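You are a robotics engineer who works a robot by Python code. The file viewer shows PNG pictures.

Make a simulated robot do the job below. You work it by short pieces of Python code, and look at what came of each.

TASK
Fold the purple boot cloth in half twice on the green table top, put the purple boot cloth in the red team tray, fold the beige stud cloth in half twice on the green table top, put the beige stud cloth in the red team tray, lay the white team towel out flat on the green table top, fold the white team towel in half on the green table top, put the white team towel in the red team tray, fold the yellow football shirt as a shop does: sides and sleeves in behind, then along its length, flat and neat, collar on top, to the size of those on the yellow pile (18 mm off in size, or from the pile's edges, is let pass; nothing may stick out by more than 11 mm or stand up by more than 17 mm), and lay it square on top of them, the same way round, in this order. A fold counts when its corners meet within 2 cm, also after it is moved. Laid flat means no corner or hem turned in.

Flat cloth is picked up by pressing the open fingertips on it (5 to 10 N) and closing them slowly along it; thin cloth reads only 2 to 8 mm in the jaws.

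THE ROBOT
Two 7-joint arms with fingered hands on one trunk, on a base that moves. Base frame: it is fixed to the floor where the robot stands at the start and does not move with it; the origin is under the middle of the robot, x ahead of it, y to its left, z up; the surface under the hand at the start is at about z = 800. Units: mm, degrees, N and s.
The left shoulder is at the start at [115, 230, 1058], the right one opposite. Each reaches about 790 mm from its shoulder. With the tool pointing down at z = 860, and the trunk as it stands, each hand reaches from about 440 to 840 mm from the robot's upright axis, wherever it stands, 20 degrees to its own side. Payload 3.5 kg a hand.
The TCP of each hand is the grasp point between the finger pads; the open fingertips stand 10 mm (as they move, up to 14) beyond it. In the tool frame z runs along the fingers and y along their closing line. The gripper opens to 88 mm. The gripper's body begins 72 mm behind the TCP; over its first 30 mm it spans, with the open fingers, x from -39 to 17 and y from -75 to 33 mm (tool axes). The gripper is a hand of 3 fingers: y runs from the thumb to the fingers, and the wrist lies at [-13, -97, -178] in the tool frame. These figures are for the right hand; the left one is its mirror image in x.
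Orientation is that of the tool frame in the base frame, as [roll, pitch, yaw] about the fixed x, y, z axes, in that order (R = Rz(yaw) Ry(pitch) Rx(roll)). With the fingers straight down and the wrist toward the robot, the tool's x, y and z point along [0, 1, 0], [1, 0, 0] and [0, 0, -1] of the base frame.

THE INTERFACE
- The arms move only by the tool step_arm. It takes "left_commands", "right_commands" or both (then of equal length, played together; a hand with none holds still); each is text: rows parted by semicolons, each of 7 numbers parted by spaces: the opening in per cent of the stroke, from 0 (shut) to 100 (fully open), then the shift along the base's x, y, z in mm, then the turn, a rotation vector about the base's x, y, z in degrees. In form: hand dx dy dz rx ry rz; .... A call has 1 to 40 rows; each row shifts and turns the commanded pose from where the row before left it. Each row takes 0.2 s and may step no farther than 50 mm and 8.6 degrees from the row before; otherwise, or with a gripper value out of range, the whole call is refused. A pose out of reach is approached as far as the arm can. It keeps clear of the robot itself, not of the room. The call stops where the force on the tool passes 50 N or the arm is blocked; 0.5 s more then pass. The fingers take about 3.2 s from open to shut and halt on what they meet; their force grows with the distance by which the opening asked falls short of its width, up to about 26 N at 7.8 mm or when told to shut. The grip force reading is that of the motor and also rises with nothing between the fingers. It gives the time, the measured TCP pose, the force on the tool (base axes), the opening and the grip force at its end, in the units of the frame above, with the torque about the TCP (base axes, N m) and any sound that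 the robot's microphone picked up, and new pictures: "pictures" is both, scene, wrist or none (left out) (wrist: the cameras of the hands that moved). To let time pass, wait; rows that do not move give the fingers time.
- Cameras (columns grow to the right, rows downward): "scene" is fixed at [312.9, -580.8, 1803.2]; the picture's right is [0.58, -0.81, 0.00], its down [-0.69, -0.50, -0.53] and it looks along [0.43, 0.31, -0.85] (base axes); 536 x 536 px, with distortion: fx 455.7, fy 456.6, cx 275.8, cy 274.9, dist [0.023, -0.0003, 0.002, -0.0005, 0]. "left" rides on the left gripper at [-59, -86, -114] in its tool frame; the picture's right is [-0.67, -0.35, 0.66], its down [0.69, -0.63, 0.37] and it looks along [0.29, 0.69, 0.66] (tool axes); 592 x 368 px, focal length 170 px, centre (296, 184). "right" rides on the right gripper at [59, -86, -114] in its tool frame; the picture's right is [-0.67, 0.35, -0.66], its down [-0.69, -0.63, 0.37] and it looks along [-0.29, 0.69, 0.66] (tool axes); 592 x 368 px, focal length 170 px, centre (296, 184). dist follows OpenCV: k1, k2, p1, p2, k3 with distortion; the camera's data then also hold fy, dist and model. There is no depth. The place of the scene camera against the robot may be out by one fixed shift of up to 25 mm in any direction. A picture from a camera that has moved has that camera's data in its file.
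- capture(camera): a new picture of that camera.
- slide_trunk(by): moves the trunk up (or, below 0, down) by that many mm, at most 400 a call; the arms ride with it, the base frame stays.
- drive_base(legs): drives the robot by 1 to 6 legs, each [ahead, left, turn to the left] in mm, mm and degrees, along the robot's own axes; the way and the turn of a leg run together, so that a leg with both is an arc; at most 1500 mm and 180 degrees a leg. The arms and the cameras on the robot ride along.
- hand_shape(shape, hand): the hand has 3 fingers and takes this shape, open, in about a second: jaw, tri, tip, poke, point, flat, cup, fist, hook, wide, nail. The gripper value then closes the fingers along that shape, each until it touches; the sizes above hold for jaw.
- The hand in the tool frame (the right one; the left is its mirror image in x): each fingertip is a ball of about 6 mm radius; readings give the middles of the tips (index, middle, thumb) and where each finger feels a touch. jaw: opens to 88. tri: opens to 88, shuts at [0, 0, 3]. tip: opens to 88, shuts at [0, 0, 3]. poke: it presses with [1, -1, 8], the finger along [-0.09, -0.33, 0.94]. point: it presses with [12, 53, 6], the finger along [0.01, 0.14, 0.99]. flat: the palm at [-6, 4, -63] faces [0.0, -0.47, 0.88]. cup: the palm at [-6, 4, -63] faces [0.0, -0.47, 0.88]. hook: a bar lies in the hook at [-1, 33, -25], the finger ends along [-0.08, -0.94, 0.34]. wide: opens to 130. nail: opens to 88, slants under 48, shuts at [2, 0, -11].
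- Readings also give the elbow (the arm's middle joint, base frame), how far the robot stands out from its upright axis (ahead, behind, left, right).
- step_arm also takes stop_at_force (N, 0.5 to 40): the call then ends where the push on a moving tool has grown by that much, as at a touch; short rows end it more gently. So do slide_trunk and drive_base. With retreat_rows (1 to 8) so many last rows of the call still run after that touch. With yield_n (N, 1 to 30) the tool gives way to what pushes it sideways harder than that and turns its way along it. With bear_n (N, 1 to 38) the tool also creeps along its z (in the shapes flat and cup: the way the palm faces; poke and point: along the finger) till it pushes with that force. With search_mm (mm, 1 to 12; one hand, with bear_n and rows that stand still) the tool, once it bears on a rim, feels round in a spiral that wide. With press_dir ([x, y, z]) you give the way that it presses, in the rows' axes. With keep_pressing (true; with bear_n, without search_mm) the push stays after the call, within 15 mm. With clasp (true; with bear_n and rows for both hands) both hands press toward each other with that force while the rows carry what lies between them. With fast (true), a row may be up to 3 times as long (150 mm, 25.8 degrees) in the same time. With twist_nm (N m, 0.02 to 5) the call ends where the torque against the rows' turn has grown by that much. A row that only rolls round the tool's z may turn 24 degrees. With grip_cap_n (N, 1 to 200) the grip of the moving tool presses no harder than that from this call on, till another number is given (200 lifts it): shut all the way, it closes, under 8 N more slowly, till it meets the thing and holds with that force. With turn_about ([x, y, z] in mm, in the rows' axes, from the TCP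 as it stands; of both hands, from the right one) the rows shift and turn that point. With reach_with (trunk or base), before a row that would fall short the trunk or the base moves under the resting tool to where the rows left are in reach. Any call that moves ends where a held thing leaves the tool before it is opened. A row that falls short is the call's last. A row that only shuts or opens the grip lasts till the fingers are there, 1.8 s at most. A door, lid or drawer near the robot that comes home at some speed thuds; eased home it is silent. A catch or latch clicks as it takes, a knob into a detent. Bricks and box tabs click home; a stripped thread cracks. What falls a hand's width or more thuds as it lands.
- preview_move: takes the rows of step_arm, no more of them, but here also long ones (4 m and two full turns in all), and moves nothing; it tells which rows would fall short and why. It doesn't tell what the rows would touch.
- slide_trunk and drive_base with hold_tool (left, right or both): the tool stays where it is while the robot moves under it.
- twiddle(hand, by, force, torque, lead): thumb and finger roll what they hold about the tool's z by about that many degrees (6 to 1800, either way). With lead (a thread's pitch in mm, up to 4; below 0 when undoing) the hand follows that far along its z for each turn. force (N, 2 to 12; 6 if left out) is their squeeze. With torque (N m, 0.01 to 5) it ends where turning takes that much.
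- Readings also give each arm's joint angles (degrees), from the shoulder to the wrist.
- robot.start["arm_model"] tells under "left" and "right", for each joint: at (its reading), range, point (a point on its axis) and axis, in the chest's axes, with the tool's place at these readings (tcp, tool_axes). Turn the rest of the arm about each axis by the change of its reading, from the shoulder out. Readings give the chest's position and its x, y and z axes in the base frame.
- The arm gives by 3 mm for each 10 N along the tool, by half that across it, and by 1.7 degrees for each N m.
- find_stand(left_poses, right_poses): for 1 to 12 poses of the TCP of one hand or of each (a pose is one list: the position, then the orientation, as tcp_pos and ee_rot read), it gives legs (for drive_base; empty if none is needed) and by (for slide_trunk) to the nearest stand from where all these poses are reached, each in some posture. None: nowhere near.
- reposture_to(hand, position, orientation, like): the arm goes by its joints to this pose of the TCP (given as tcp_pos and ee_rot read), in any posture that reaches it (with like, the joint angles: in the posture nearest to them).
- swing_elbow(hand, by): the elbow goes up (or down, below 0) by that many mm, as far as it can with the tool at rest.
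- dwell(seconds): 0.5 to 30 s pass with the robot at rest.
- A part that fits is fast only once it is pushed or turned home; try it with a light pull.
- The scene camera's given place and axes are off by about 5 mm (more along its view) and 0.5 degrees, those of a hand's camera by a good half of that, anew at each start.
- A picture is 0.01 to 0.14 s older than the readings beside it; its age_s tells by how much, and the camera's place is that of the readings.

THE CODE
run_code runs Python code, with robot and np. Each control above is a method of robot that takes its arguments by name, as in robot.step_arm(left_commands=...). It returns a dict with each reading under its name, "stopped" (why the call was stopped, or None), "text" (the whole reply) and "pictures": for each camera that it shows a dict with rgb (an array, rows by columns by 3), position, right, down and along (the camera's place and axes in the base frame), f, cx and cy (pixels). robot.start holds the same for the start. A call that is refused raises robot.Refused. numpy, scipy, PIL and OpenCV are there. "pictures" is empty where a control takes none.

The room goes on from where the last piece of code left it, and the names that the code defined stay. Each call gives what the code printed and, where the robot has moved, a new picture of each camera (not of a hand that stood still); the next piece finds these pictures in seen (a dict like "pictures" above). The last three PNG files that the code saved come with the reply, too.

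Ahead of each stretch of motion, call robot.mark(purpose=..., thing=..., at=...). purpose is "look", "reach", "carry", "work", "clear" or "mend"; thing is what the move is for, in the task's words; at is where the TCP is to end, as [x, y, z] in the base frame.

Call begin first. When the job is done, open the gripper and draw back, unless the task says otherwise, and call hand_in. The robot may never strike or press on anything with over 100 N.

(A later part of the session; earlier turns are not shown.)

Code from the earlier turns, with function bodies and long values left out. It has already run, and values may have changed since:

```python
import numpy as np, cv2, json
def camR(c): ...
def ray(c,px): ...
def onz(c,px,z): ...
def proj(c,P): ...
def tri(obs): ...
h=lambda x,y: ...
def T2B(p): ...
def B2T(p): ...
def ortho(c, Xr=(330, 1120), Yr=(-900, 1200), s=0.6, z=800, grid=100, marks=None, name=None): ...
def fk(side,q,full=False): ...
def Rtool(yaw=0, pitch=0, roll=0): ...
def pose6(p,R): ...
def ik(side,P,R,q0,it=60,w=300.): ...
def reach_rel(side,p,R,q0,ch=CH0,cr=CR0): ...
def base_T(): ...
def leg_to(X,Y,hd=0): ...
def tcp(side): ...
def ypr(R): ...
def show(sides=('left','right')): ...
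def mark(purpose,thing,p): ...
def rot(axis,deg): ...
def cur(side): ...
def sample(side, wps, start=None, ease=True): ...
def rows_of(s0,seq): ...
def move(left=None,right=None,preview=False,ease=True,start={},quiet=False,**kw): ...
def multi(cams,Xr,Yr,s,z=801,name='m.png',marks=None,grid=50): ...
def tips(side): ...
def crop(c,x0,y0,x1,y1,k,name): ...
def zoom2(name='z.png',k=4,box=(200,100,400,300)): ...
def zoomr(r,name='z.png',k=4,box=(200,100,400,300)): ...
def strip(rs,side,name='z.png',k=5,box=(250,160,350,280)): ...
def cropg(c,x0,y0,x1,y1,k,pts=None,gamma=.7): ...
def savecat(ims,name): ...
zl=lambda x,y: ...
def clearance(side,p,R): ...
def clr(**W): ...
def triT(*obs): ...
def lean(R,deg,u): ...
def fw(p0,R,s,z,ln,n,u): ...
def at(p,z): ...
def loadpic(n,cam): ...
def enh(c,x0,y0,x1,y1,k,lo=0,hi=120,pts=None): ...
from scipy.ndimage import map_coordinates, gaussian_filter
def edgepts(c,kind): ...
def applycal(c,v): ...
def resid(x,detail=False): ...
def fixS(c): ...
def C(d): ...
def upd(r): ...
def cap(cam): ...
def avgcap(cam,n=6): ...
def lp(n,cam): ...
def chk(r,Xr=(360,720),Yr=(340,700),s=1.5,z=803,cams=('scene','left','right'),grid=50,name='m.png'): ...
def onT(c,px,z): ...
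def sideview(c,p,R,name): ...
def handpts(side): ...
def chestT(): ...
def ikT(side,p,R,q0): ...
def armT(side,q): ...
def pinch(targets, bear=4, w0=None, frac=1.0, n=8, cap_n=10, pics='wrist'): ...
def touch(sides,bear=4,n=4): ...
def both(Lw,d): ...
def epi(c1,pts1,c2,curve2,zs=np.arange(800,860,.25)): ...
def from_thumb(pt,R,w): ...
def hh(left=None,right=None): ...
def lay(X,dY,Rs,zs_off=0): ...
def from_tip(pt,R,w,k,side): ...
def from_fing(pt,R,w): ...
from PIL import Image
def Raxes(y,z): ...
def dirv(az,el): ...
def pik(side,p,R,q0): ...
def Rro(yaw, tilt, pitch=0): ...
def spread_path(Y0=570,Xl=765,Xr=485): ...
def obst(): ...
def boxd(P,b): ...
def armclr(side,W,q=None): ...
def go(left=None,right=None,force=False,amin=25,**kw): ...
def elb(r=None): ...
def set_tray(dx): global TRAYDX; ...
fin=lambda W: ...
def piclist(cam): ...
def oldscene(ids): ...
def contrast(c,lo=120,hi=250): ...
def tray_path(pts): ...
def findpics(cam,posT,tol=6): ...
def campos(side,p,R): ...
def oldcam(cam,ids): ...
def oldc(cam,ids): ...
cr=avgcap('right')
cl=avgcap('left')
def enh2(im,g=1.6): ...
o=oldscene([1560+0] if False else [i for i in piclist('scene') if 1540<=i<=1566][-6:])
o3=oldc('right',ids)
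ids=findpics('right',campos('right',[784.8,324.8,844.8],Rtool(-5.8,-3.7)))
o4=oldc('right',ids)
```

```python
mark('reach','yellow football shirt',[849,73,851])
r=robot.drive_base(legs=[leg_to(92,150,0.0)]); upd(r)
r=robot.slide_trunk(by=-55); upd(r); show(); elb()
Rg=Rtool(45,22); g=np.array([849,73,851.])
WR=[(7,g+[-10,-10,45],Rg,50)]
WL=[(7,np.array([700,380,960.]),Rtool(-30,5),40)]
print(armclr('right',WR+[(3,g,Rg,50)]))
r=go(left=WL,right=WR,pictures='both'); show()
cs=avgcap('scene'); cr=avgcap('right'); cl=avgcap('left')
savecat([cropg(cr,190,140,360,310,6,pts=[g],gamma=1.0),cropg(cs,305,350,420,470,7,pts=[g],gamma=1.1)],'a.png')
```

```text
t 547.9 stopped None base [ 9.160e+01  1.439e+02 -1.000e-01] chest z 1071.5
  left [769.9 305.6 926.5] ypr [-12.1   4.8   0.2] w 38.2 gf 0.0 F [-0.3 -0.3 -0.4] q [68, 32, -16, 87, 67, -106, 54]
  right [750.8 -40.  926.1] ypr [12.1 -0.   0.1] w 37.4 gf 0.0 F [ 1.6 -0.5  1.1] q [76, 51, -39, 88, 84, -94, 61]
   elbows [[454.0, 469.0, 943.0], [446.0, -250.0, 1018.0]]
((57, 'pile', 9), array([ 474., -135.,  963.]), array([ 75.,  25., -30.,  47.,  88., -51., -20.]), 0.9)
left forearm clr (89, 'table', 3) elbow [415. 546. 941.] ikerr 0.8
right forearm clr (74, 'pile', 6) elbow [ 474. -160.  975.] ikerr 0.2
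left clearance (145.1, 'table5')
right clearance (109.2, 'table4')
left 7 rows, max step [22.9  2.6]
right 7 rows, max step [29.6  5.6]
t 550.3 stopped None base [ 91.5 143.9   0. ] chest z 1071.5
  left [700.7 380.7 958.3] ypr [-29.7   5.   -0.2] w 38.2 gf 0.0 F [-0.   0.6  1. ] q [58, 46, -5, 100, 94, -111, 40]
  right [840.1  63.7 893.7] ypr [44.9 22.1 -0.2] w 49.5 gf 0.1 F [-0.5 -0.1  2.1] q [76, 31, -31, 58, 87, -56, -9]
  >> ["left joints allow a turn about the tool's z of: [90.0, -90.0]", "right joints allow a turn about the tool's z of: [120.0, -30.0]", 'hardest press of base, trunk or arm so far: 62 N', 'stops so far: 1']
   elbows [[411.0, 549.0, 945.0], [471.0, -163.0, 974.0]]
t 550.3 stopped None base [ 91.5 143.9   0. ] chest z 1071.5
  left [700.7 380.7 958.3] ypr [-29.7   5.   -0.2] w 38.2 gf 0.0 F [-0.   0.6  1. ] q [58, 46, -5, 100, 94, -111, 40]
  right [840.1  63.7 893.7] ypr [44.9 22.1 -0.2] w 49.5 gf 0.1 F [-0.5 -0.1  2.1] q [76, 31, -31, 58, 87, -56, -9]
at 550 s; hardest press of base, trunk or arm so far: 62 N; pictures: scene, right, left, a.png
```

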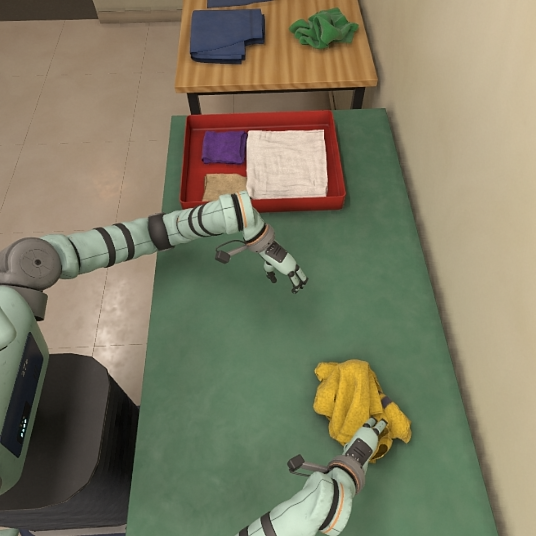

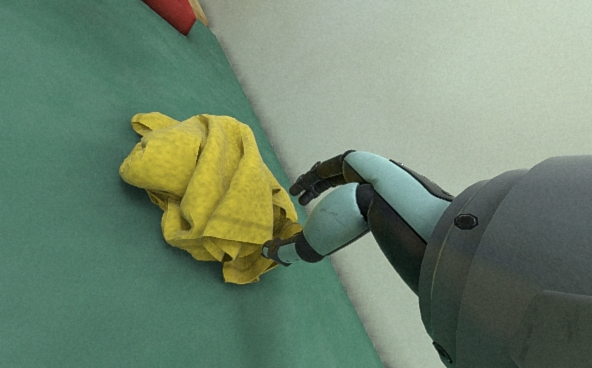

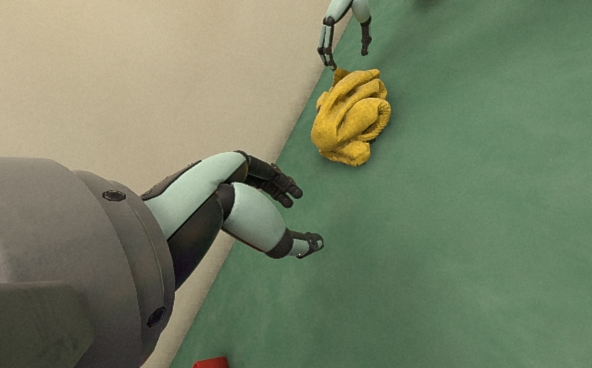

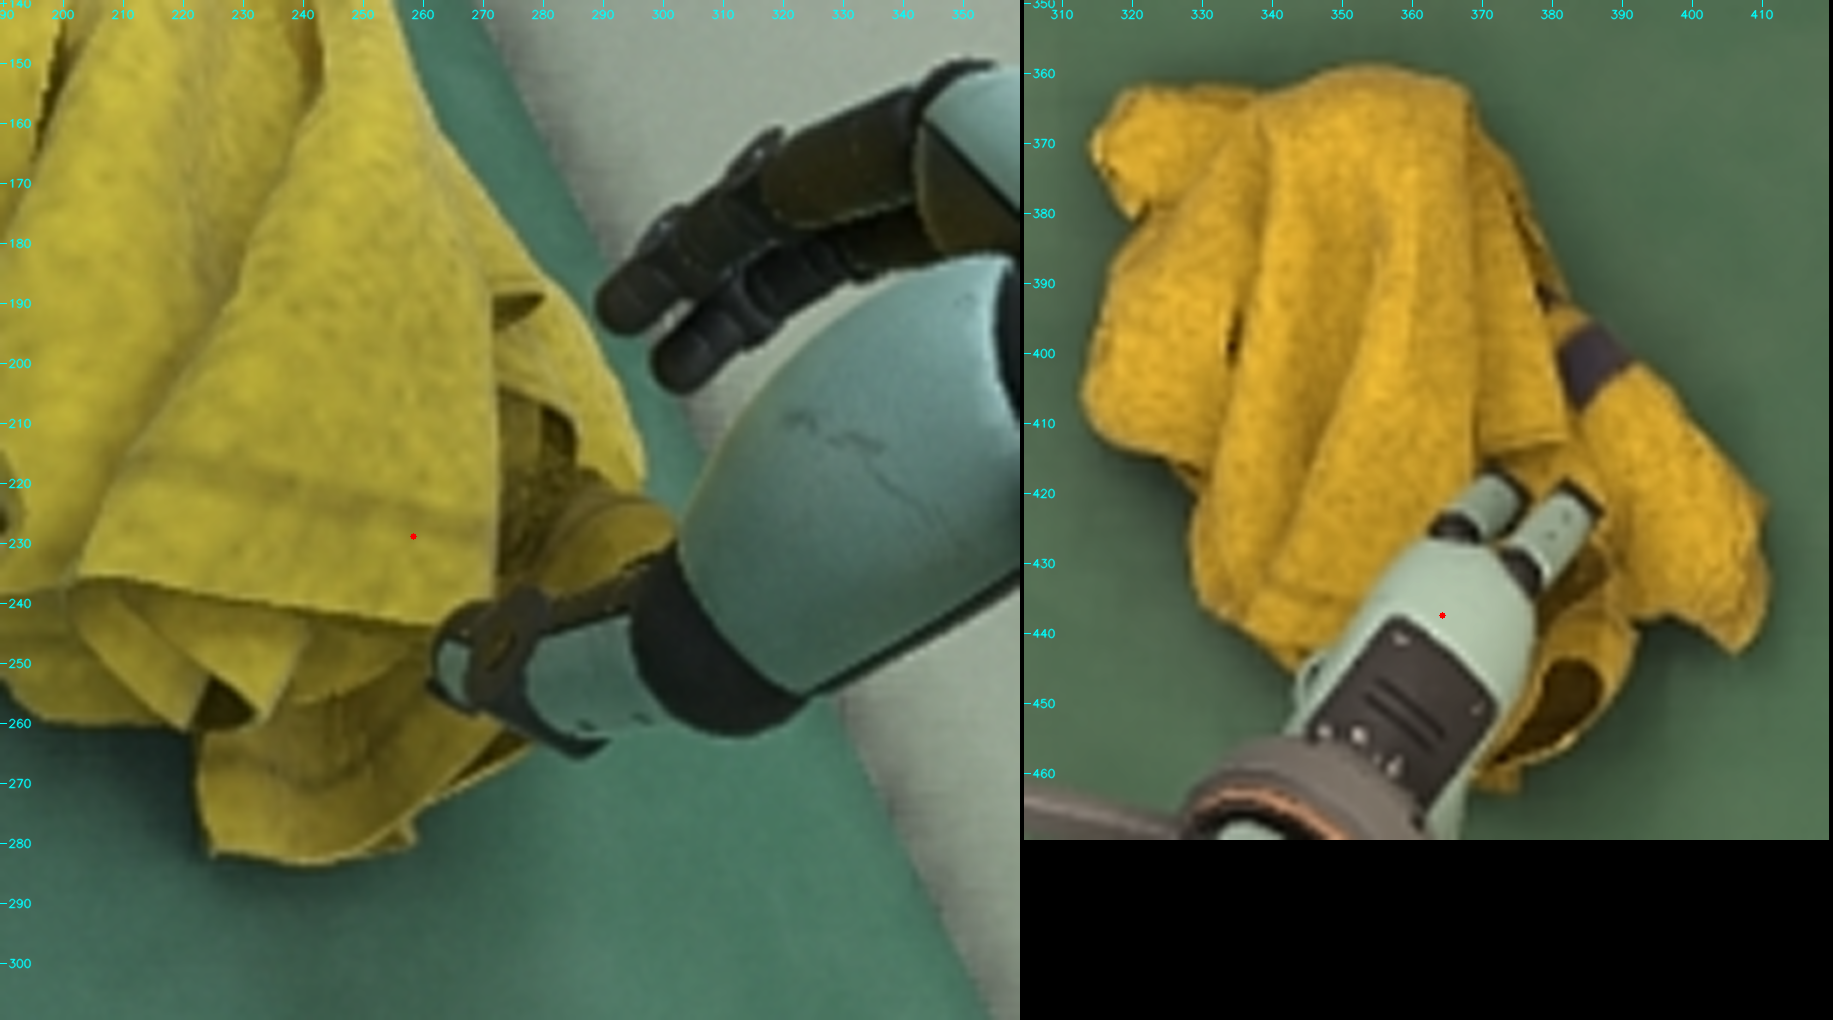

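```python
g=np.array([852,73,850.])
r=go(right=[(4,g,Rg,50),(7,g,Rg,(42,0)),(2,g,Rg,0)],grip_cap_n=12,pictures='wrist'); show()
cr=avgcap('right'); savecat([cropg(cr,190,140,360,310,6,gamma=1.0)],'a.png')
```

```text
right forearm clr (59, 'pile', 12) elbow [ 476. -132.  966.] ikerr 1.0
right clearance (63.2, 'table4')
right 13 rows, max step [15.9  0.1]
t 554.2 stopped None base [ 9.150e+01  1.439e+02 -1.000e-01] chest z 1071.5
  right [851.1  73.1 850.5] ypr [45.2 21.7  0.2] w 7.8 gf 12.4 F [-0.5 -0.3  1.7] q [76, 26, -30, 47, 89, -52, -20]
  >> ["right joints allow a turn about the tool's z of: [110.0, -20.0]", 'hardest press of base, trunk or arm so far: 62 N', 'stops so far: 1']
   elbows [[411.0, 549.0, 945.0], [474.0, -137.0, 965.0]]
t 554.2 stopped None base [ 9.150e+01  1.439e+02 -1.000e-01] chest z 1071.5
  left [700.7 380.7 958.2] ypr [-29.7   5.   -0.2] w 38.2 gf 0.1 F [0.1 0.7 1. ] q [58, 46, -5, 100, 94, -111, 40]
  right [851.1  73.1 850.5] ypr [45.2 21.7  0.2] w 7.8 gf 12.4 F [-0.5 -0.3  1.7] q [76, 26, -30, 47, 89, -52, -20]
at 554 s; hardest press of base, trunk or arm so far: 62 N; pictures: scene, right, a.png
```

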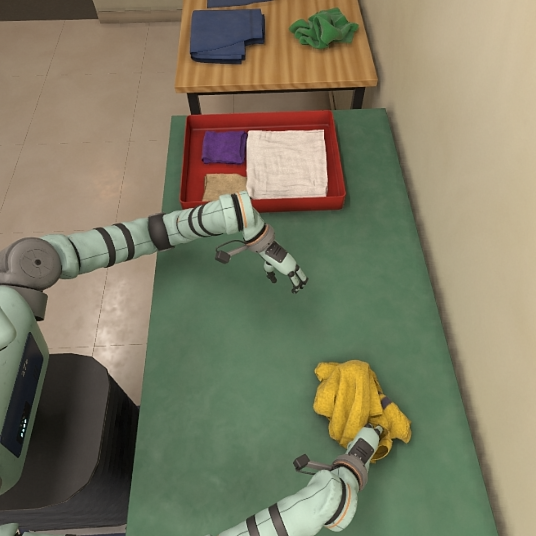

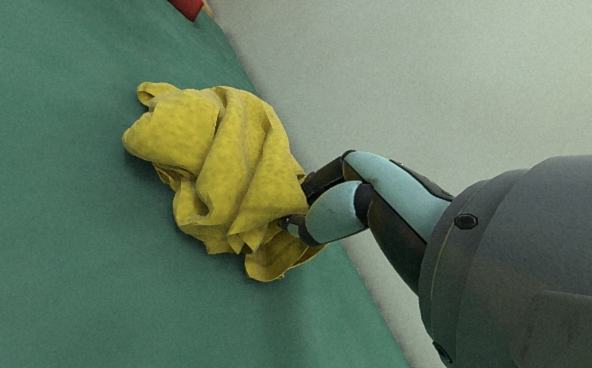

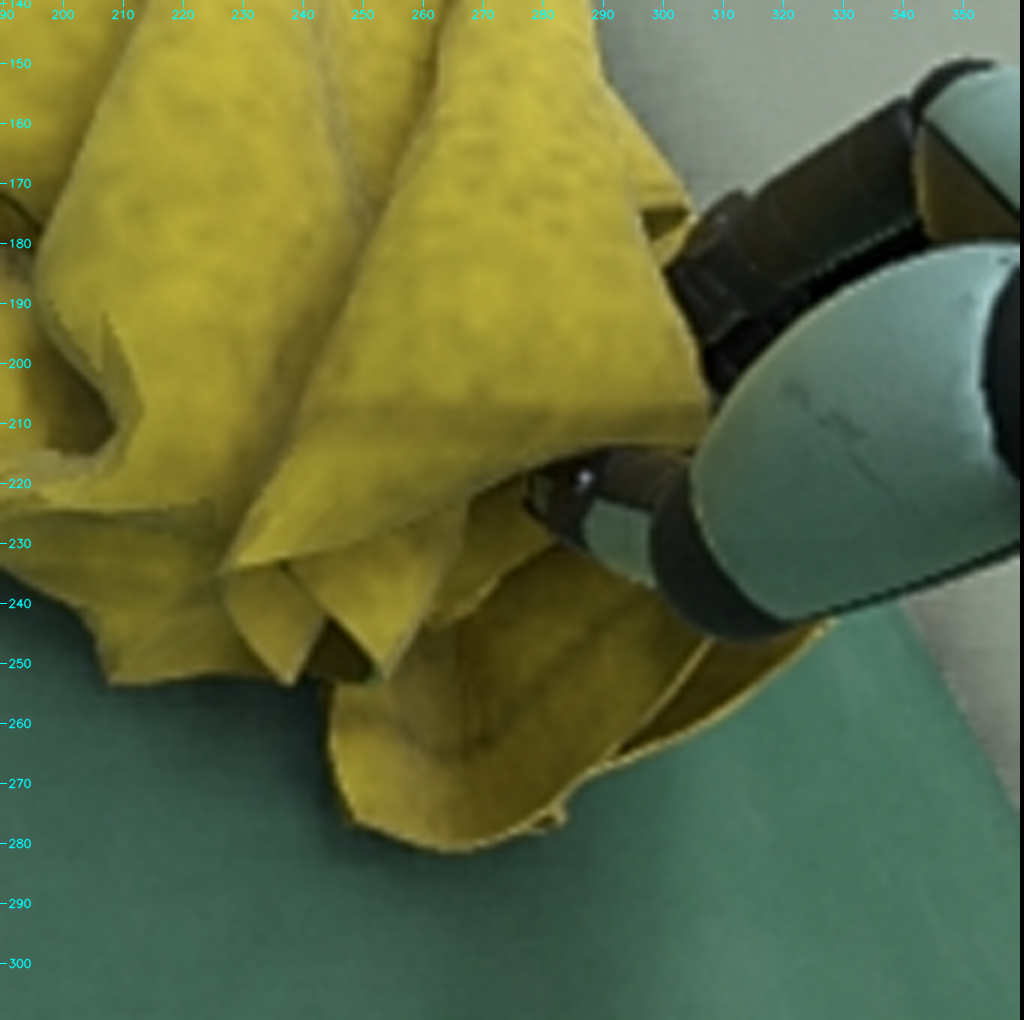

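```python
WR=[(3,g+[-5,5,55],Rg,0),(6,np.array([800,130,1100.]),Rtool(38,24),0),(9,np.array([730,170,1380.]),Rtool(28,34),0)]
mark('work','yellow football shirt',WR[-1][1])
r=go(right=WR,pictures='both'); show()
cs=avgcap('scene'); cr=avgcap('right'); cl=avgcap('left')
savecat([cropg(cs,240,180,420,440,4,gamma=1.1)],'a.png')
Image.fromarray(cl['rgb']).resize((1184,736),Image.LANCZOS).save('l.png')
```

```text
right forearm clr (64, 'pile', 0) elbow [ 448.  -62. 1256.] ikerr 1.0
right clearance (73.0, 'table4')
right 18 rows, max step [42.9  1.6]
t 558.9 stopped None base [ 9.150e+01  1.439e+02 -1.000e-01] chest z 1071.5
  right [ 730.8  169.7 1379.9] ypr [28.  34.3  0.1] w 4.3 gf 11.6 F [-1.5 -0.2  0.3] q [132, 28, -32, 47, 82, -88, 44]
  >> ["right joints allow a turn about the tool's z of: [50.0, -30.0]", 'hardest press of base, trunk or arm so far: 62 N', 'stops so far: 1']
   elbows [[411.0, 549.0, 945.0], [447.0, -63.0, 1255.0]]
t 558.9 stopped None base [ 9.150e+01  1.439e+02 -1.000e-01] chest z 1071.5
  left [700.7 381.  958.1] ypr [-29.7   5.   -0.2] w 38.2 gf 0.0 F [-0.3  0.3  0.3] q [58, 46, -5, 100, 94, -111, 40]
  right [ 730.8  169.7 1379.9] ypr [28.  34.3  0.1] w 4.3 gf 11.6 F [-1.5 -0.2  0.3] q [132, 28, -32, 47, 82, -88, 44]
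at 564 s; hardest press of base, trunk or arm so far: 62 N; pictures: scene, right, a.png, l.png
```

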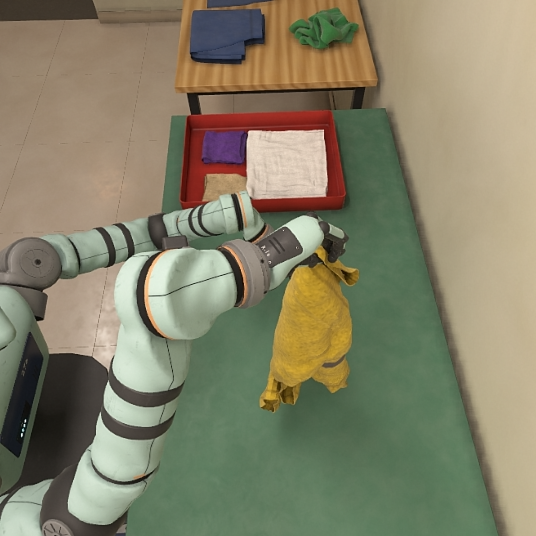

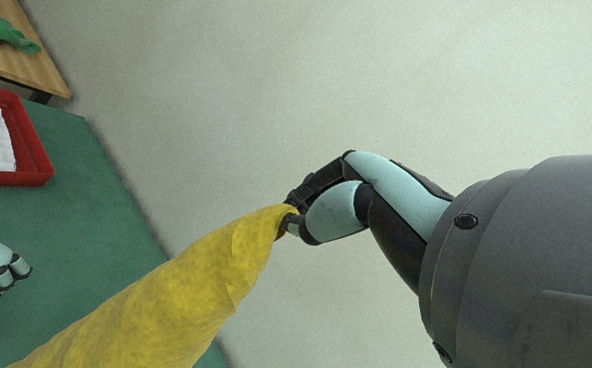

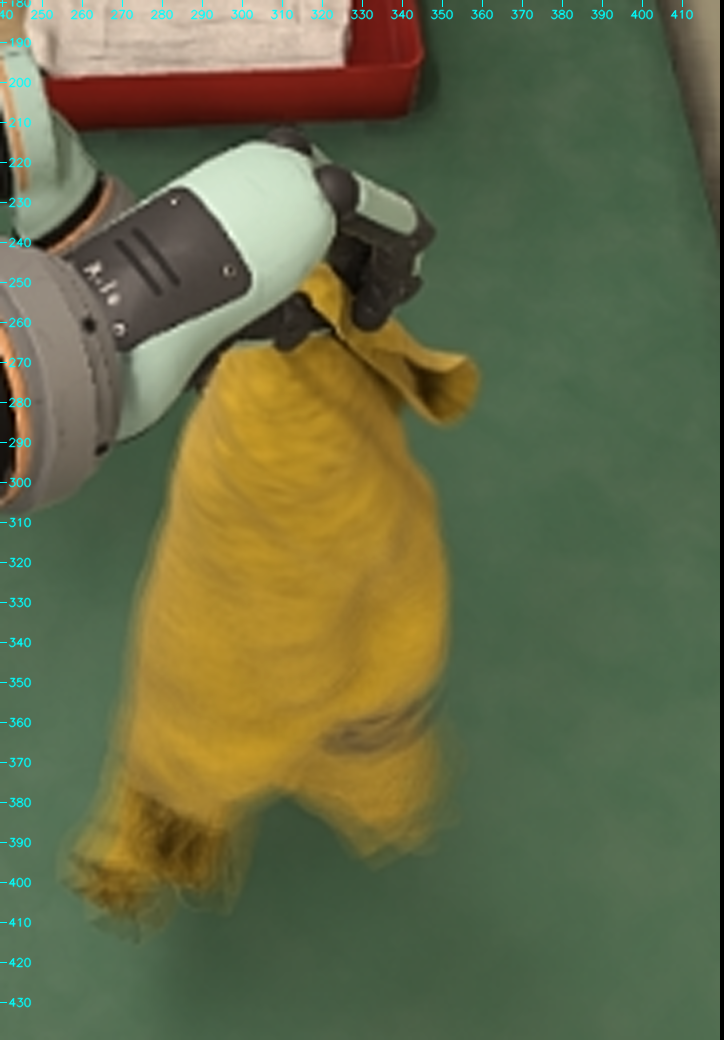

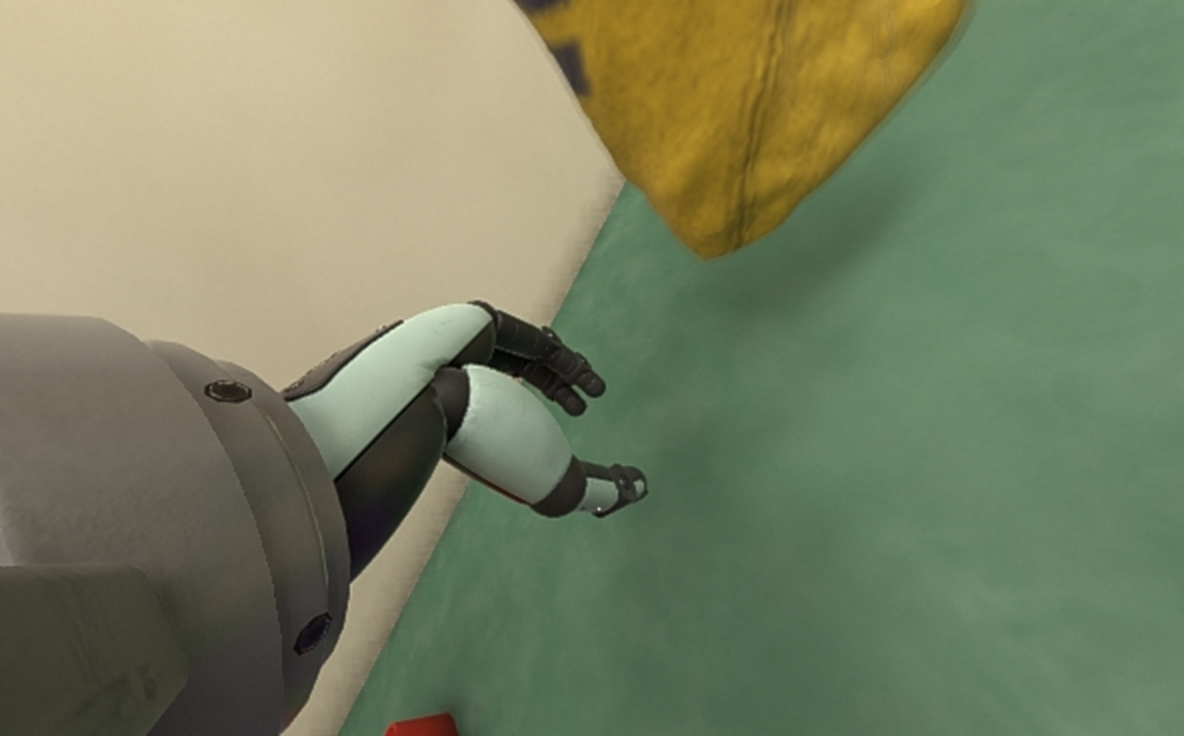

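```python
cs=cap('scene'); cr=cap('right'); cl=cap('left')
savecat([cropg(cs,245,225,375,425,6,gamma=1.0)],'a.png')
savecat([cropg(cl,240,0,500,140,4,gamma=1.0),cropg(cr,100,180,320,368,3,gamma=1.0)],'b.png')
```

```text
at 564 s; hardest press of base, trunk or arm so far: 62 N; pictures: a.png, b.png
```

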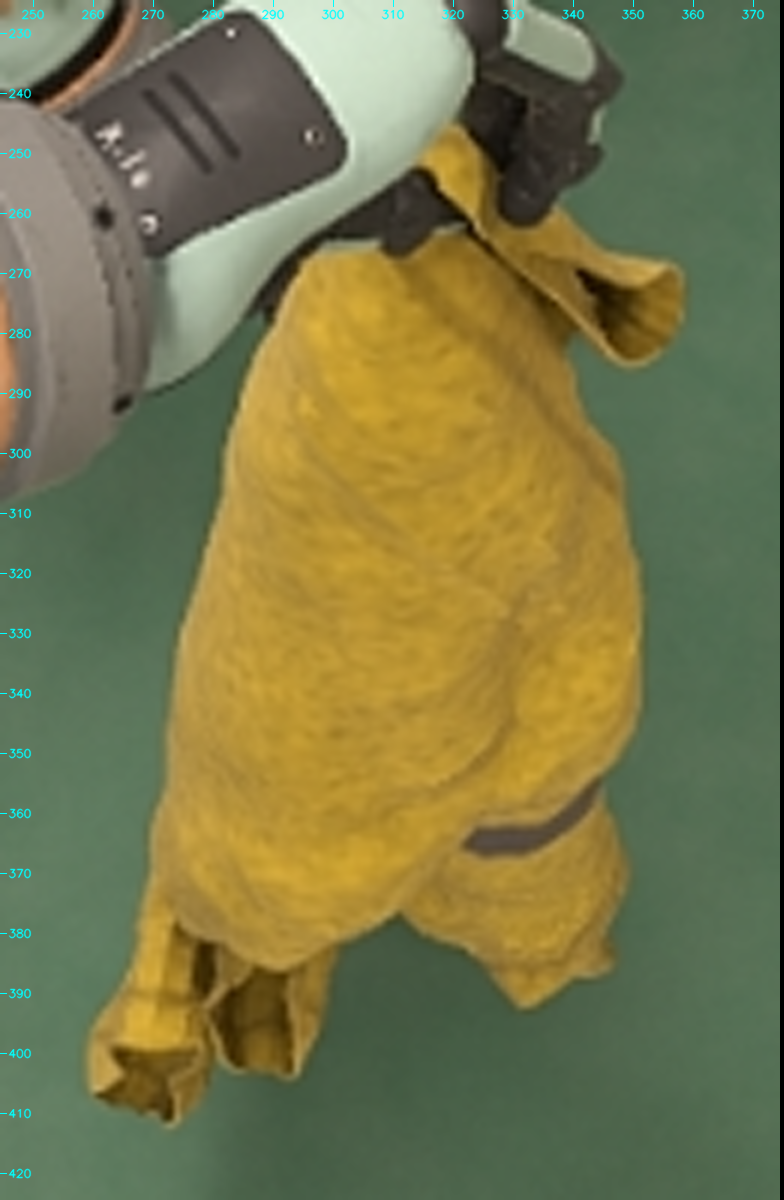

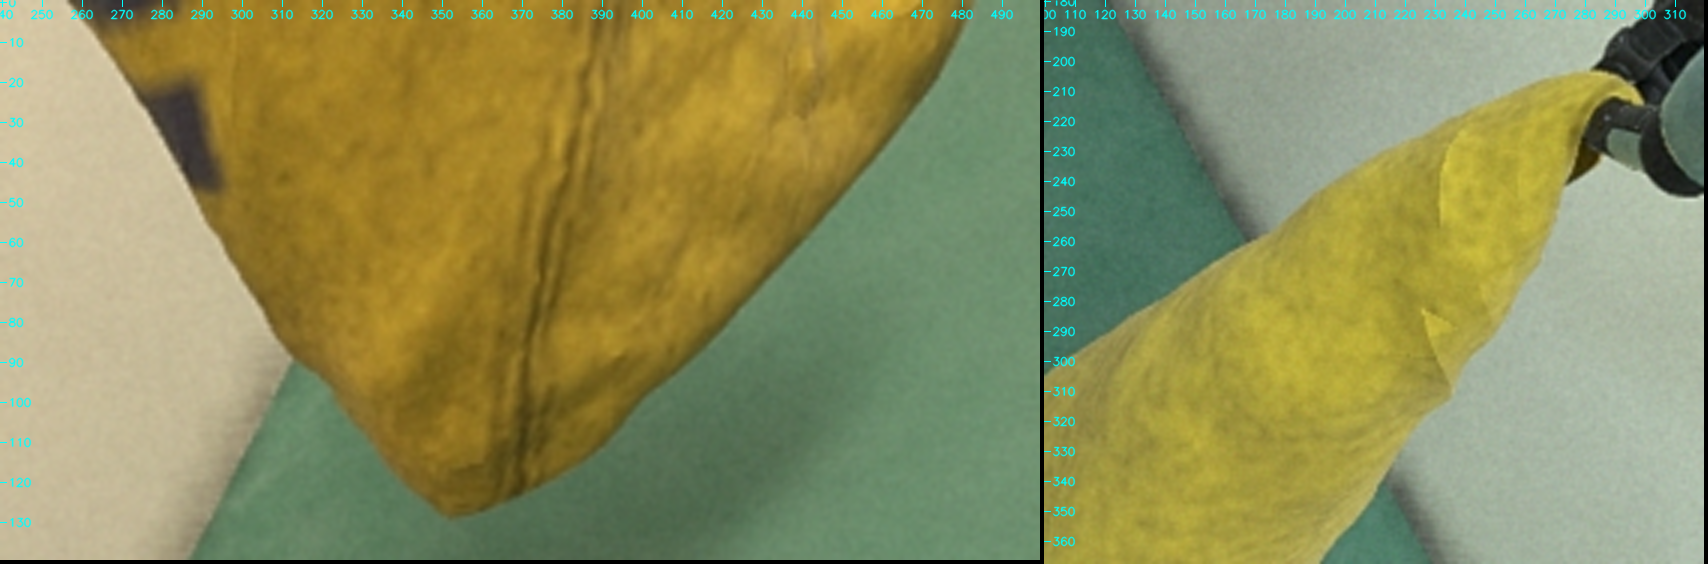

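```python
WL=[(10,np.array([590,370,1190.]),Rtool(-50,68),40)]
print(armclr('left',WL))
mark('reach','yellow football shirt',WL[-1][1])
r=go(left=WL,pictures='both'); show()
cs=cap('scene'); cr=cap('right'); cl=cap('left')
Image.fromarray(cl['rgb']).resize((1776,1104),Image.LANCZOS).save('l.png')
```

```text
((39, 'table', 9), array([402., 511., 889.]), array([ 53.,  31.,  33., 123., 106., -84.,  16.]), 0.0)
left forearm clr (39, 'table', 9) elbow [402. 511. 889.] ikerr 0.0
left clearance (184.7, 'table5')
left 10 rows, max step [38.1  6.6]
t 566.4 stopped None base [ 9.150e+01  1.439e+02 -1.000e-01] chest z 1071.0
  left [ 590.7  370.  1190. ] ypr [-50.9  68.3   0.8] w 38.2 gf 0.1 F [-2.1  0.5  0.8] q [53, 31, 34, 123, 106, -84, 16]
  >> ["left joints allow a turn about the tool's z of: [90.0, -100.0]", 'hardest press of base, trunk or arm so far: 62 N', 'stops so far: 1']
   elbows [[403.0, 508.0, 890.0], [447.0, -63.0, 1254.0]]
t 566.4 stopped None base [ 9.150e+01  1.439e+02 -1.000e-01] chest z 1071.0
  left [ 590.7  370.  1190. ] ypr [-50.9  68.3   0.8] w 38.2 gf 0.1 F [-2.1  0.5  0.8] q [53, 31, 34, 123, 106, -84, 16]
  right [ 730.7  170.  1379.8] ypr [28.  34.2  0.1] w 4.3 gf 12.3 F [-1.7  0.1 -0.2] q [132, 28, -32, 46, 82, -88, 44]
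at 566 s; hardest press of base, trunk or arm so far: 62 N; pictures: scene, left, l.png
```

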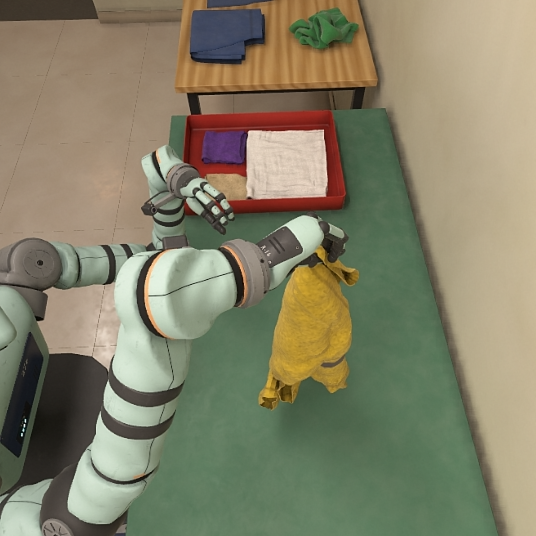

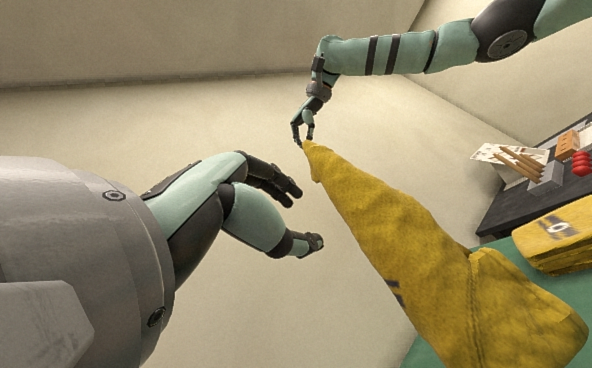

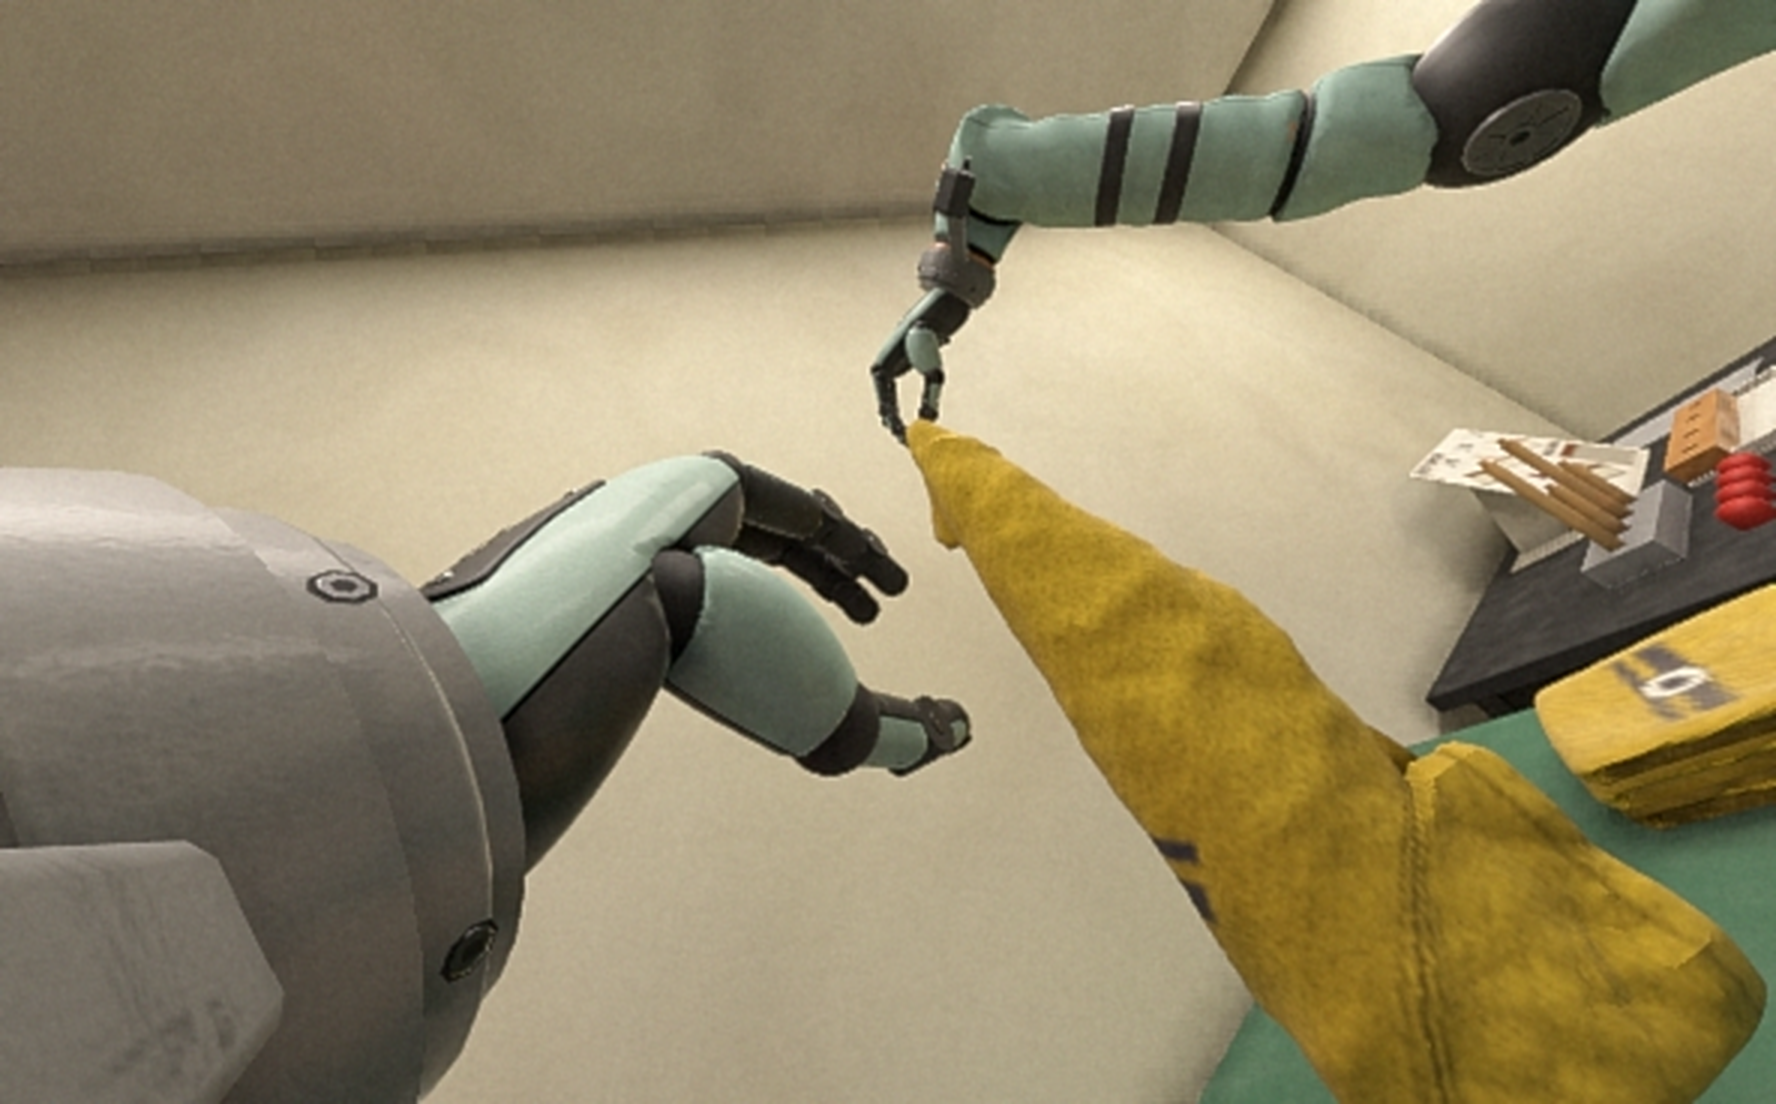

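```python
cs=avgcap('scene'); cr=avgcap('right'); cl=avgcap('left')
def hp(c,gain=3,sig=6):
    d=dict(c); x=c['rgb'].astype(float); b=gaussian_filter(x,(sig,sig,0)); g_=gaussian_filter(x,(.6,.6,0))
    d['rgb']=np.clip(b*0.9+gain*(g_-b).mean(2,keepdims=True)*np.array([1,.9,.4]),0,255).astype(np.uint8); return d
savecat([cropg(hp(cl),285,125,480,320,6,gamma=0.8)],'a.png')
savecat([cropg(hp(cs),255,235,370,420,6,gamma=0.9),cropg(hp(cr),0,190,310,368,3,gamma=0.9)],'b.png')
```

```text
at 566 s; hardest press of base, trunk or arm so far: 62 N; pictures: a.png, b.png
```

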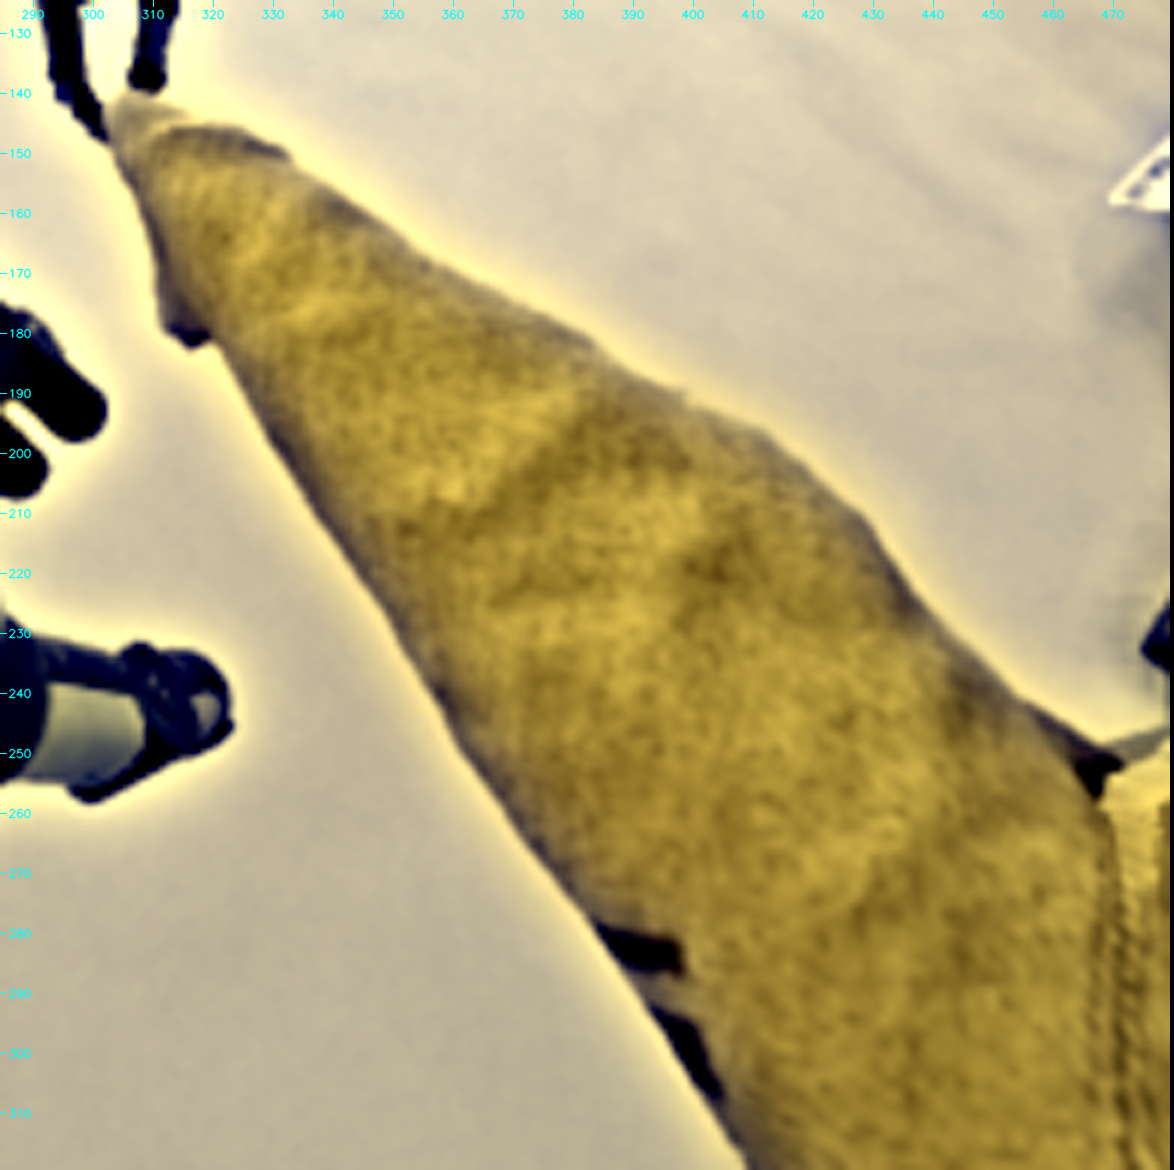

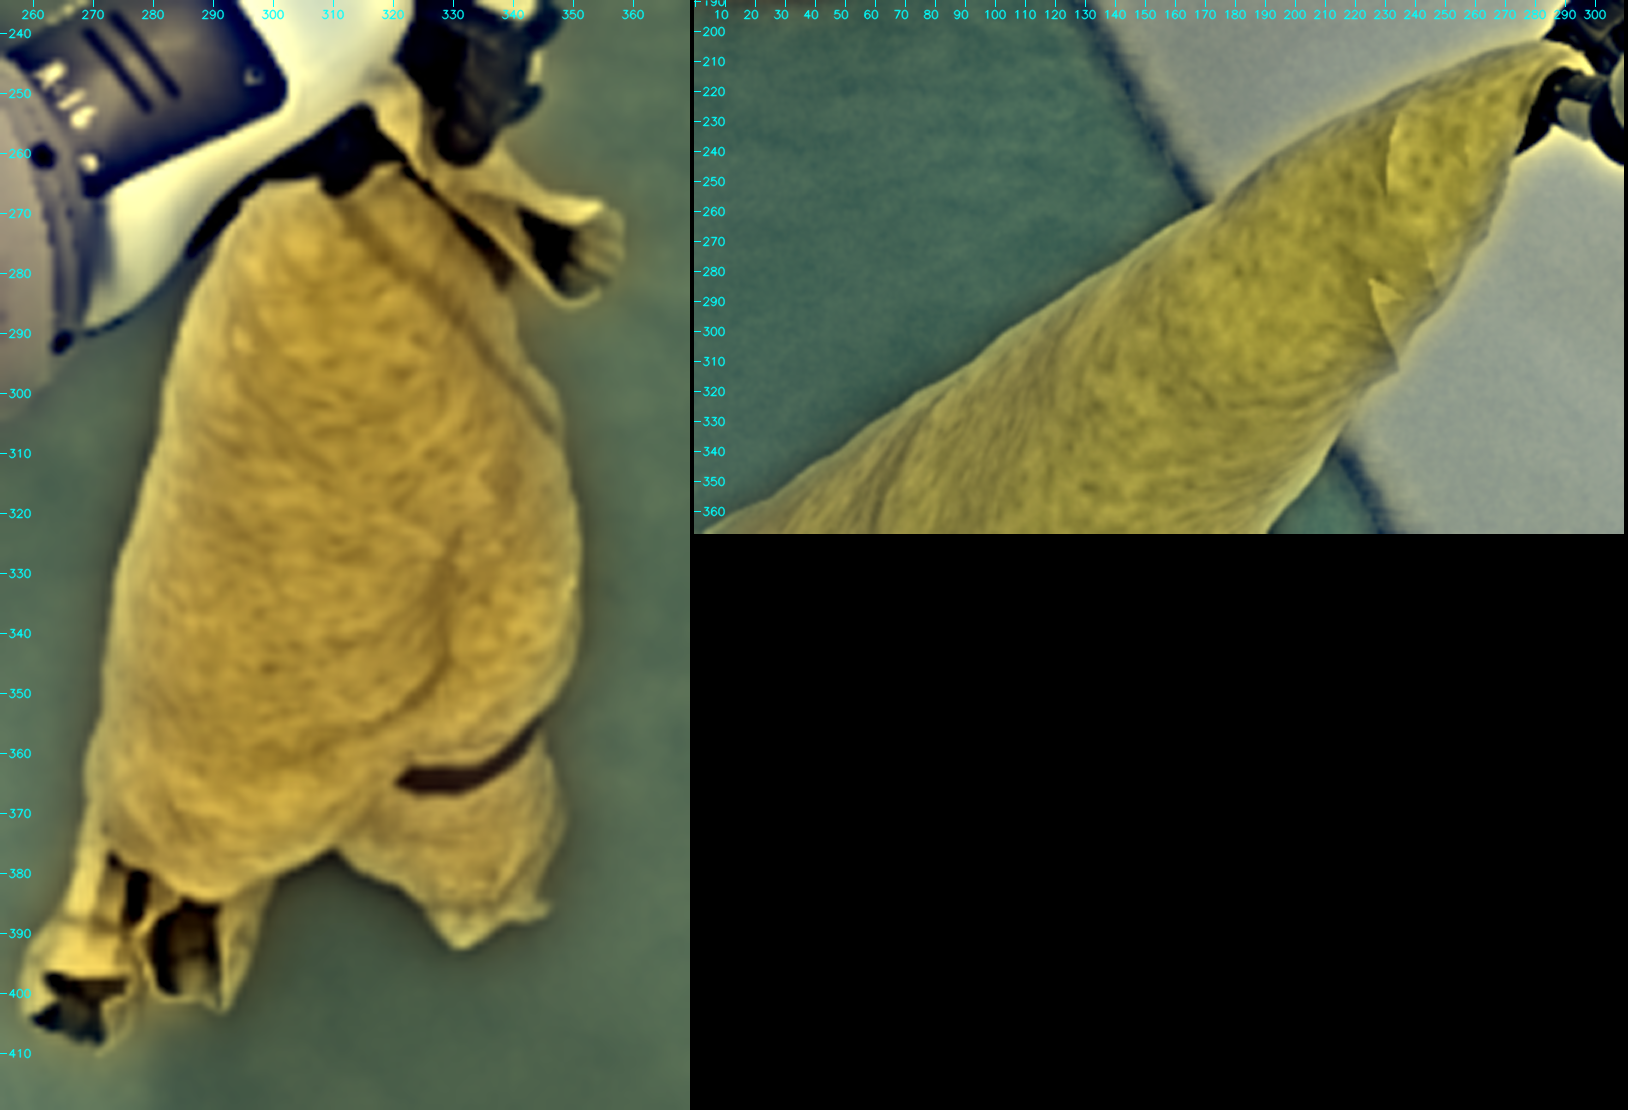

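```python
mark('work','yellow football shirt',[740,60,860])
r=robot.drive_base(legs=[leg_to(88,305,0.0)]); upd(r); show()
WR=[(3,np.array([745,360,1350.]),Rtool(30,32),0),(3,np.array([750,335,1280.]),Rtool(30,30),0),(4,np.array([750,255,1170.]),Rtool(30,24),0),(5,np.array([750,120,1020.]),Rtool(32,18),0),(5,np.array([750,-10,890.]),Rtool(36,12),0)]
WL=[(8,np.array([580,560,1090.]),Rtool(-45,35),40),(12,np.array([560,500,960.]),Rtool(-40,12),40)]
print(armclr('left',WL),armclr('right',WR),hh(WL,WR))
```

```text
t 568.5 stopped None base [ 8.750e+01  3.034e+02 -2.000e-01] chest z 1071.0
  left [ 586.5  534.3 1189.8] ypr [-50.6  68.2   0.8] w 38.2 gf 0.1 F [-2.1  2.   1.1] q [53, 31, 34, 124, 106, -84, 16]
  right [ 727.8  334.2 1379.8] ypr [28.2 34.3  0.1] w 4.3 gf 12.2 F [-0.2 -0.6  0. ] q [132, 28, -32, 46, 82, -88, 44]
hand-hand (242.5, 2)
((11, 'tray', 0), array([341., 761., 916.]), array([  42.,   52.,    1.,  133.,  101., -106.,   48.]), 0.7) ((102, 'pile', 19), array([ 377., -145.,  969.]), array([ 55.,  58., -17.,  78., 101., -73.,  -2.]), 1.0) 242.5
at 569 s; hardest press of base, trunk or arm so far: 62 N; pictures: scene, right, left
```

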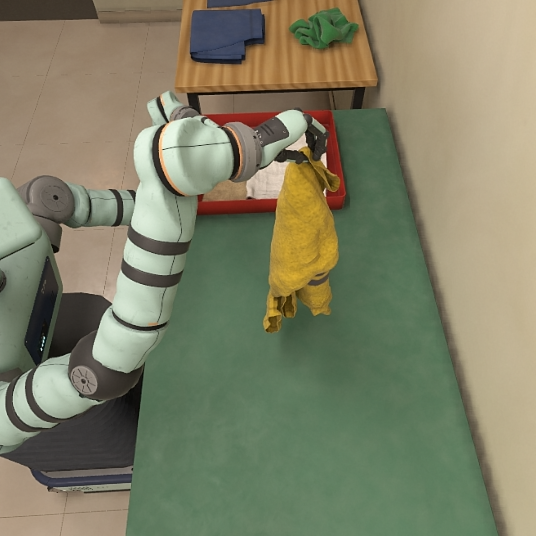

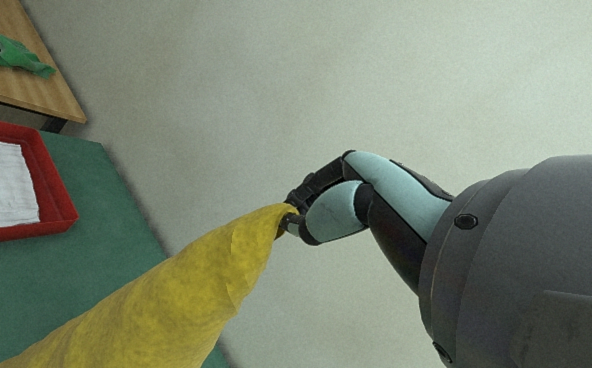

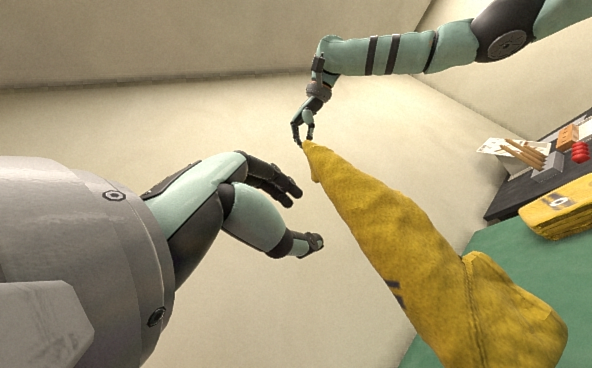

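```python
r=robot.slide_trunk(by=55); upd(r); show(); elb()
cs=cap('scene'); cl=cap('left')
WR=[(4,np.array([745,360,1350.]),Rtool(30,32),0),(3,np.array([750,335,1280.]),Rtool(30,30),0),(4,np.array([750,255,1170.]),Rtool(30,24),0),(5,np.array([750,120,1020.]),Rtool(32,18),0),(5,np.array([750,-10,890.]),Rtool(36,12),0)]
WL=[(8,np.array([570,560,1130.]),Rtool(-45,35),40),(13,np.array([560,500,980.]),Rtool(-40,10),40)]
print(armclr('left',WL),armclr('right',WR),hh(WL,WR))
savecat([cropg(cs,245,110,365,330,5,gamma=1.0)],'a.png')
```

```text
t 572.6 stopped None base [ 8.750e+01  3.033e+02 -2.000e-01] chest z 1131.3
  left [ 587.7  534.5 1243.3] ypr [-50.2  68.2   0.3] w 38.2 gf 0.1 F [-0.3  2.4  2.1] q [37, 55, 17, 118, 110, -45, -2]
  right [ 729.6  335.1 1432.7] ypr [28.4 34.   0.1] w 4.3 gf 12.1 F [-1.9  0.1  0.4] q [126, 19, -14, 38, 66, -88, 34]
   elbows [[303.0, 778.0, 999.0], [423.0, 131.0, 1307.0]]
hand-hand (223.0, 3)
((156, 'tray', 0), array([ 301.,  809., 1060.]), array([ 43.,  71., -22., 128.,  90., -73.,  40.]), 0.9) ((109, 'pile', 20), array([372., -83., 974.]), array([ 49.,  39.,  -1.,  67.,  87., -81., -13.]), 0.9) 223.0
at 573 s; hardest press of base, trunk or arm so far: 62 N; pictures: scene, right, left, a.png
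```

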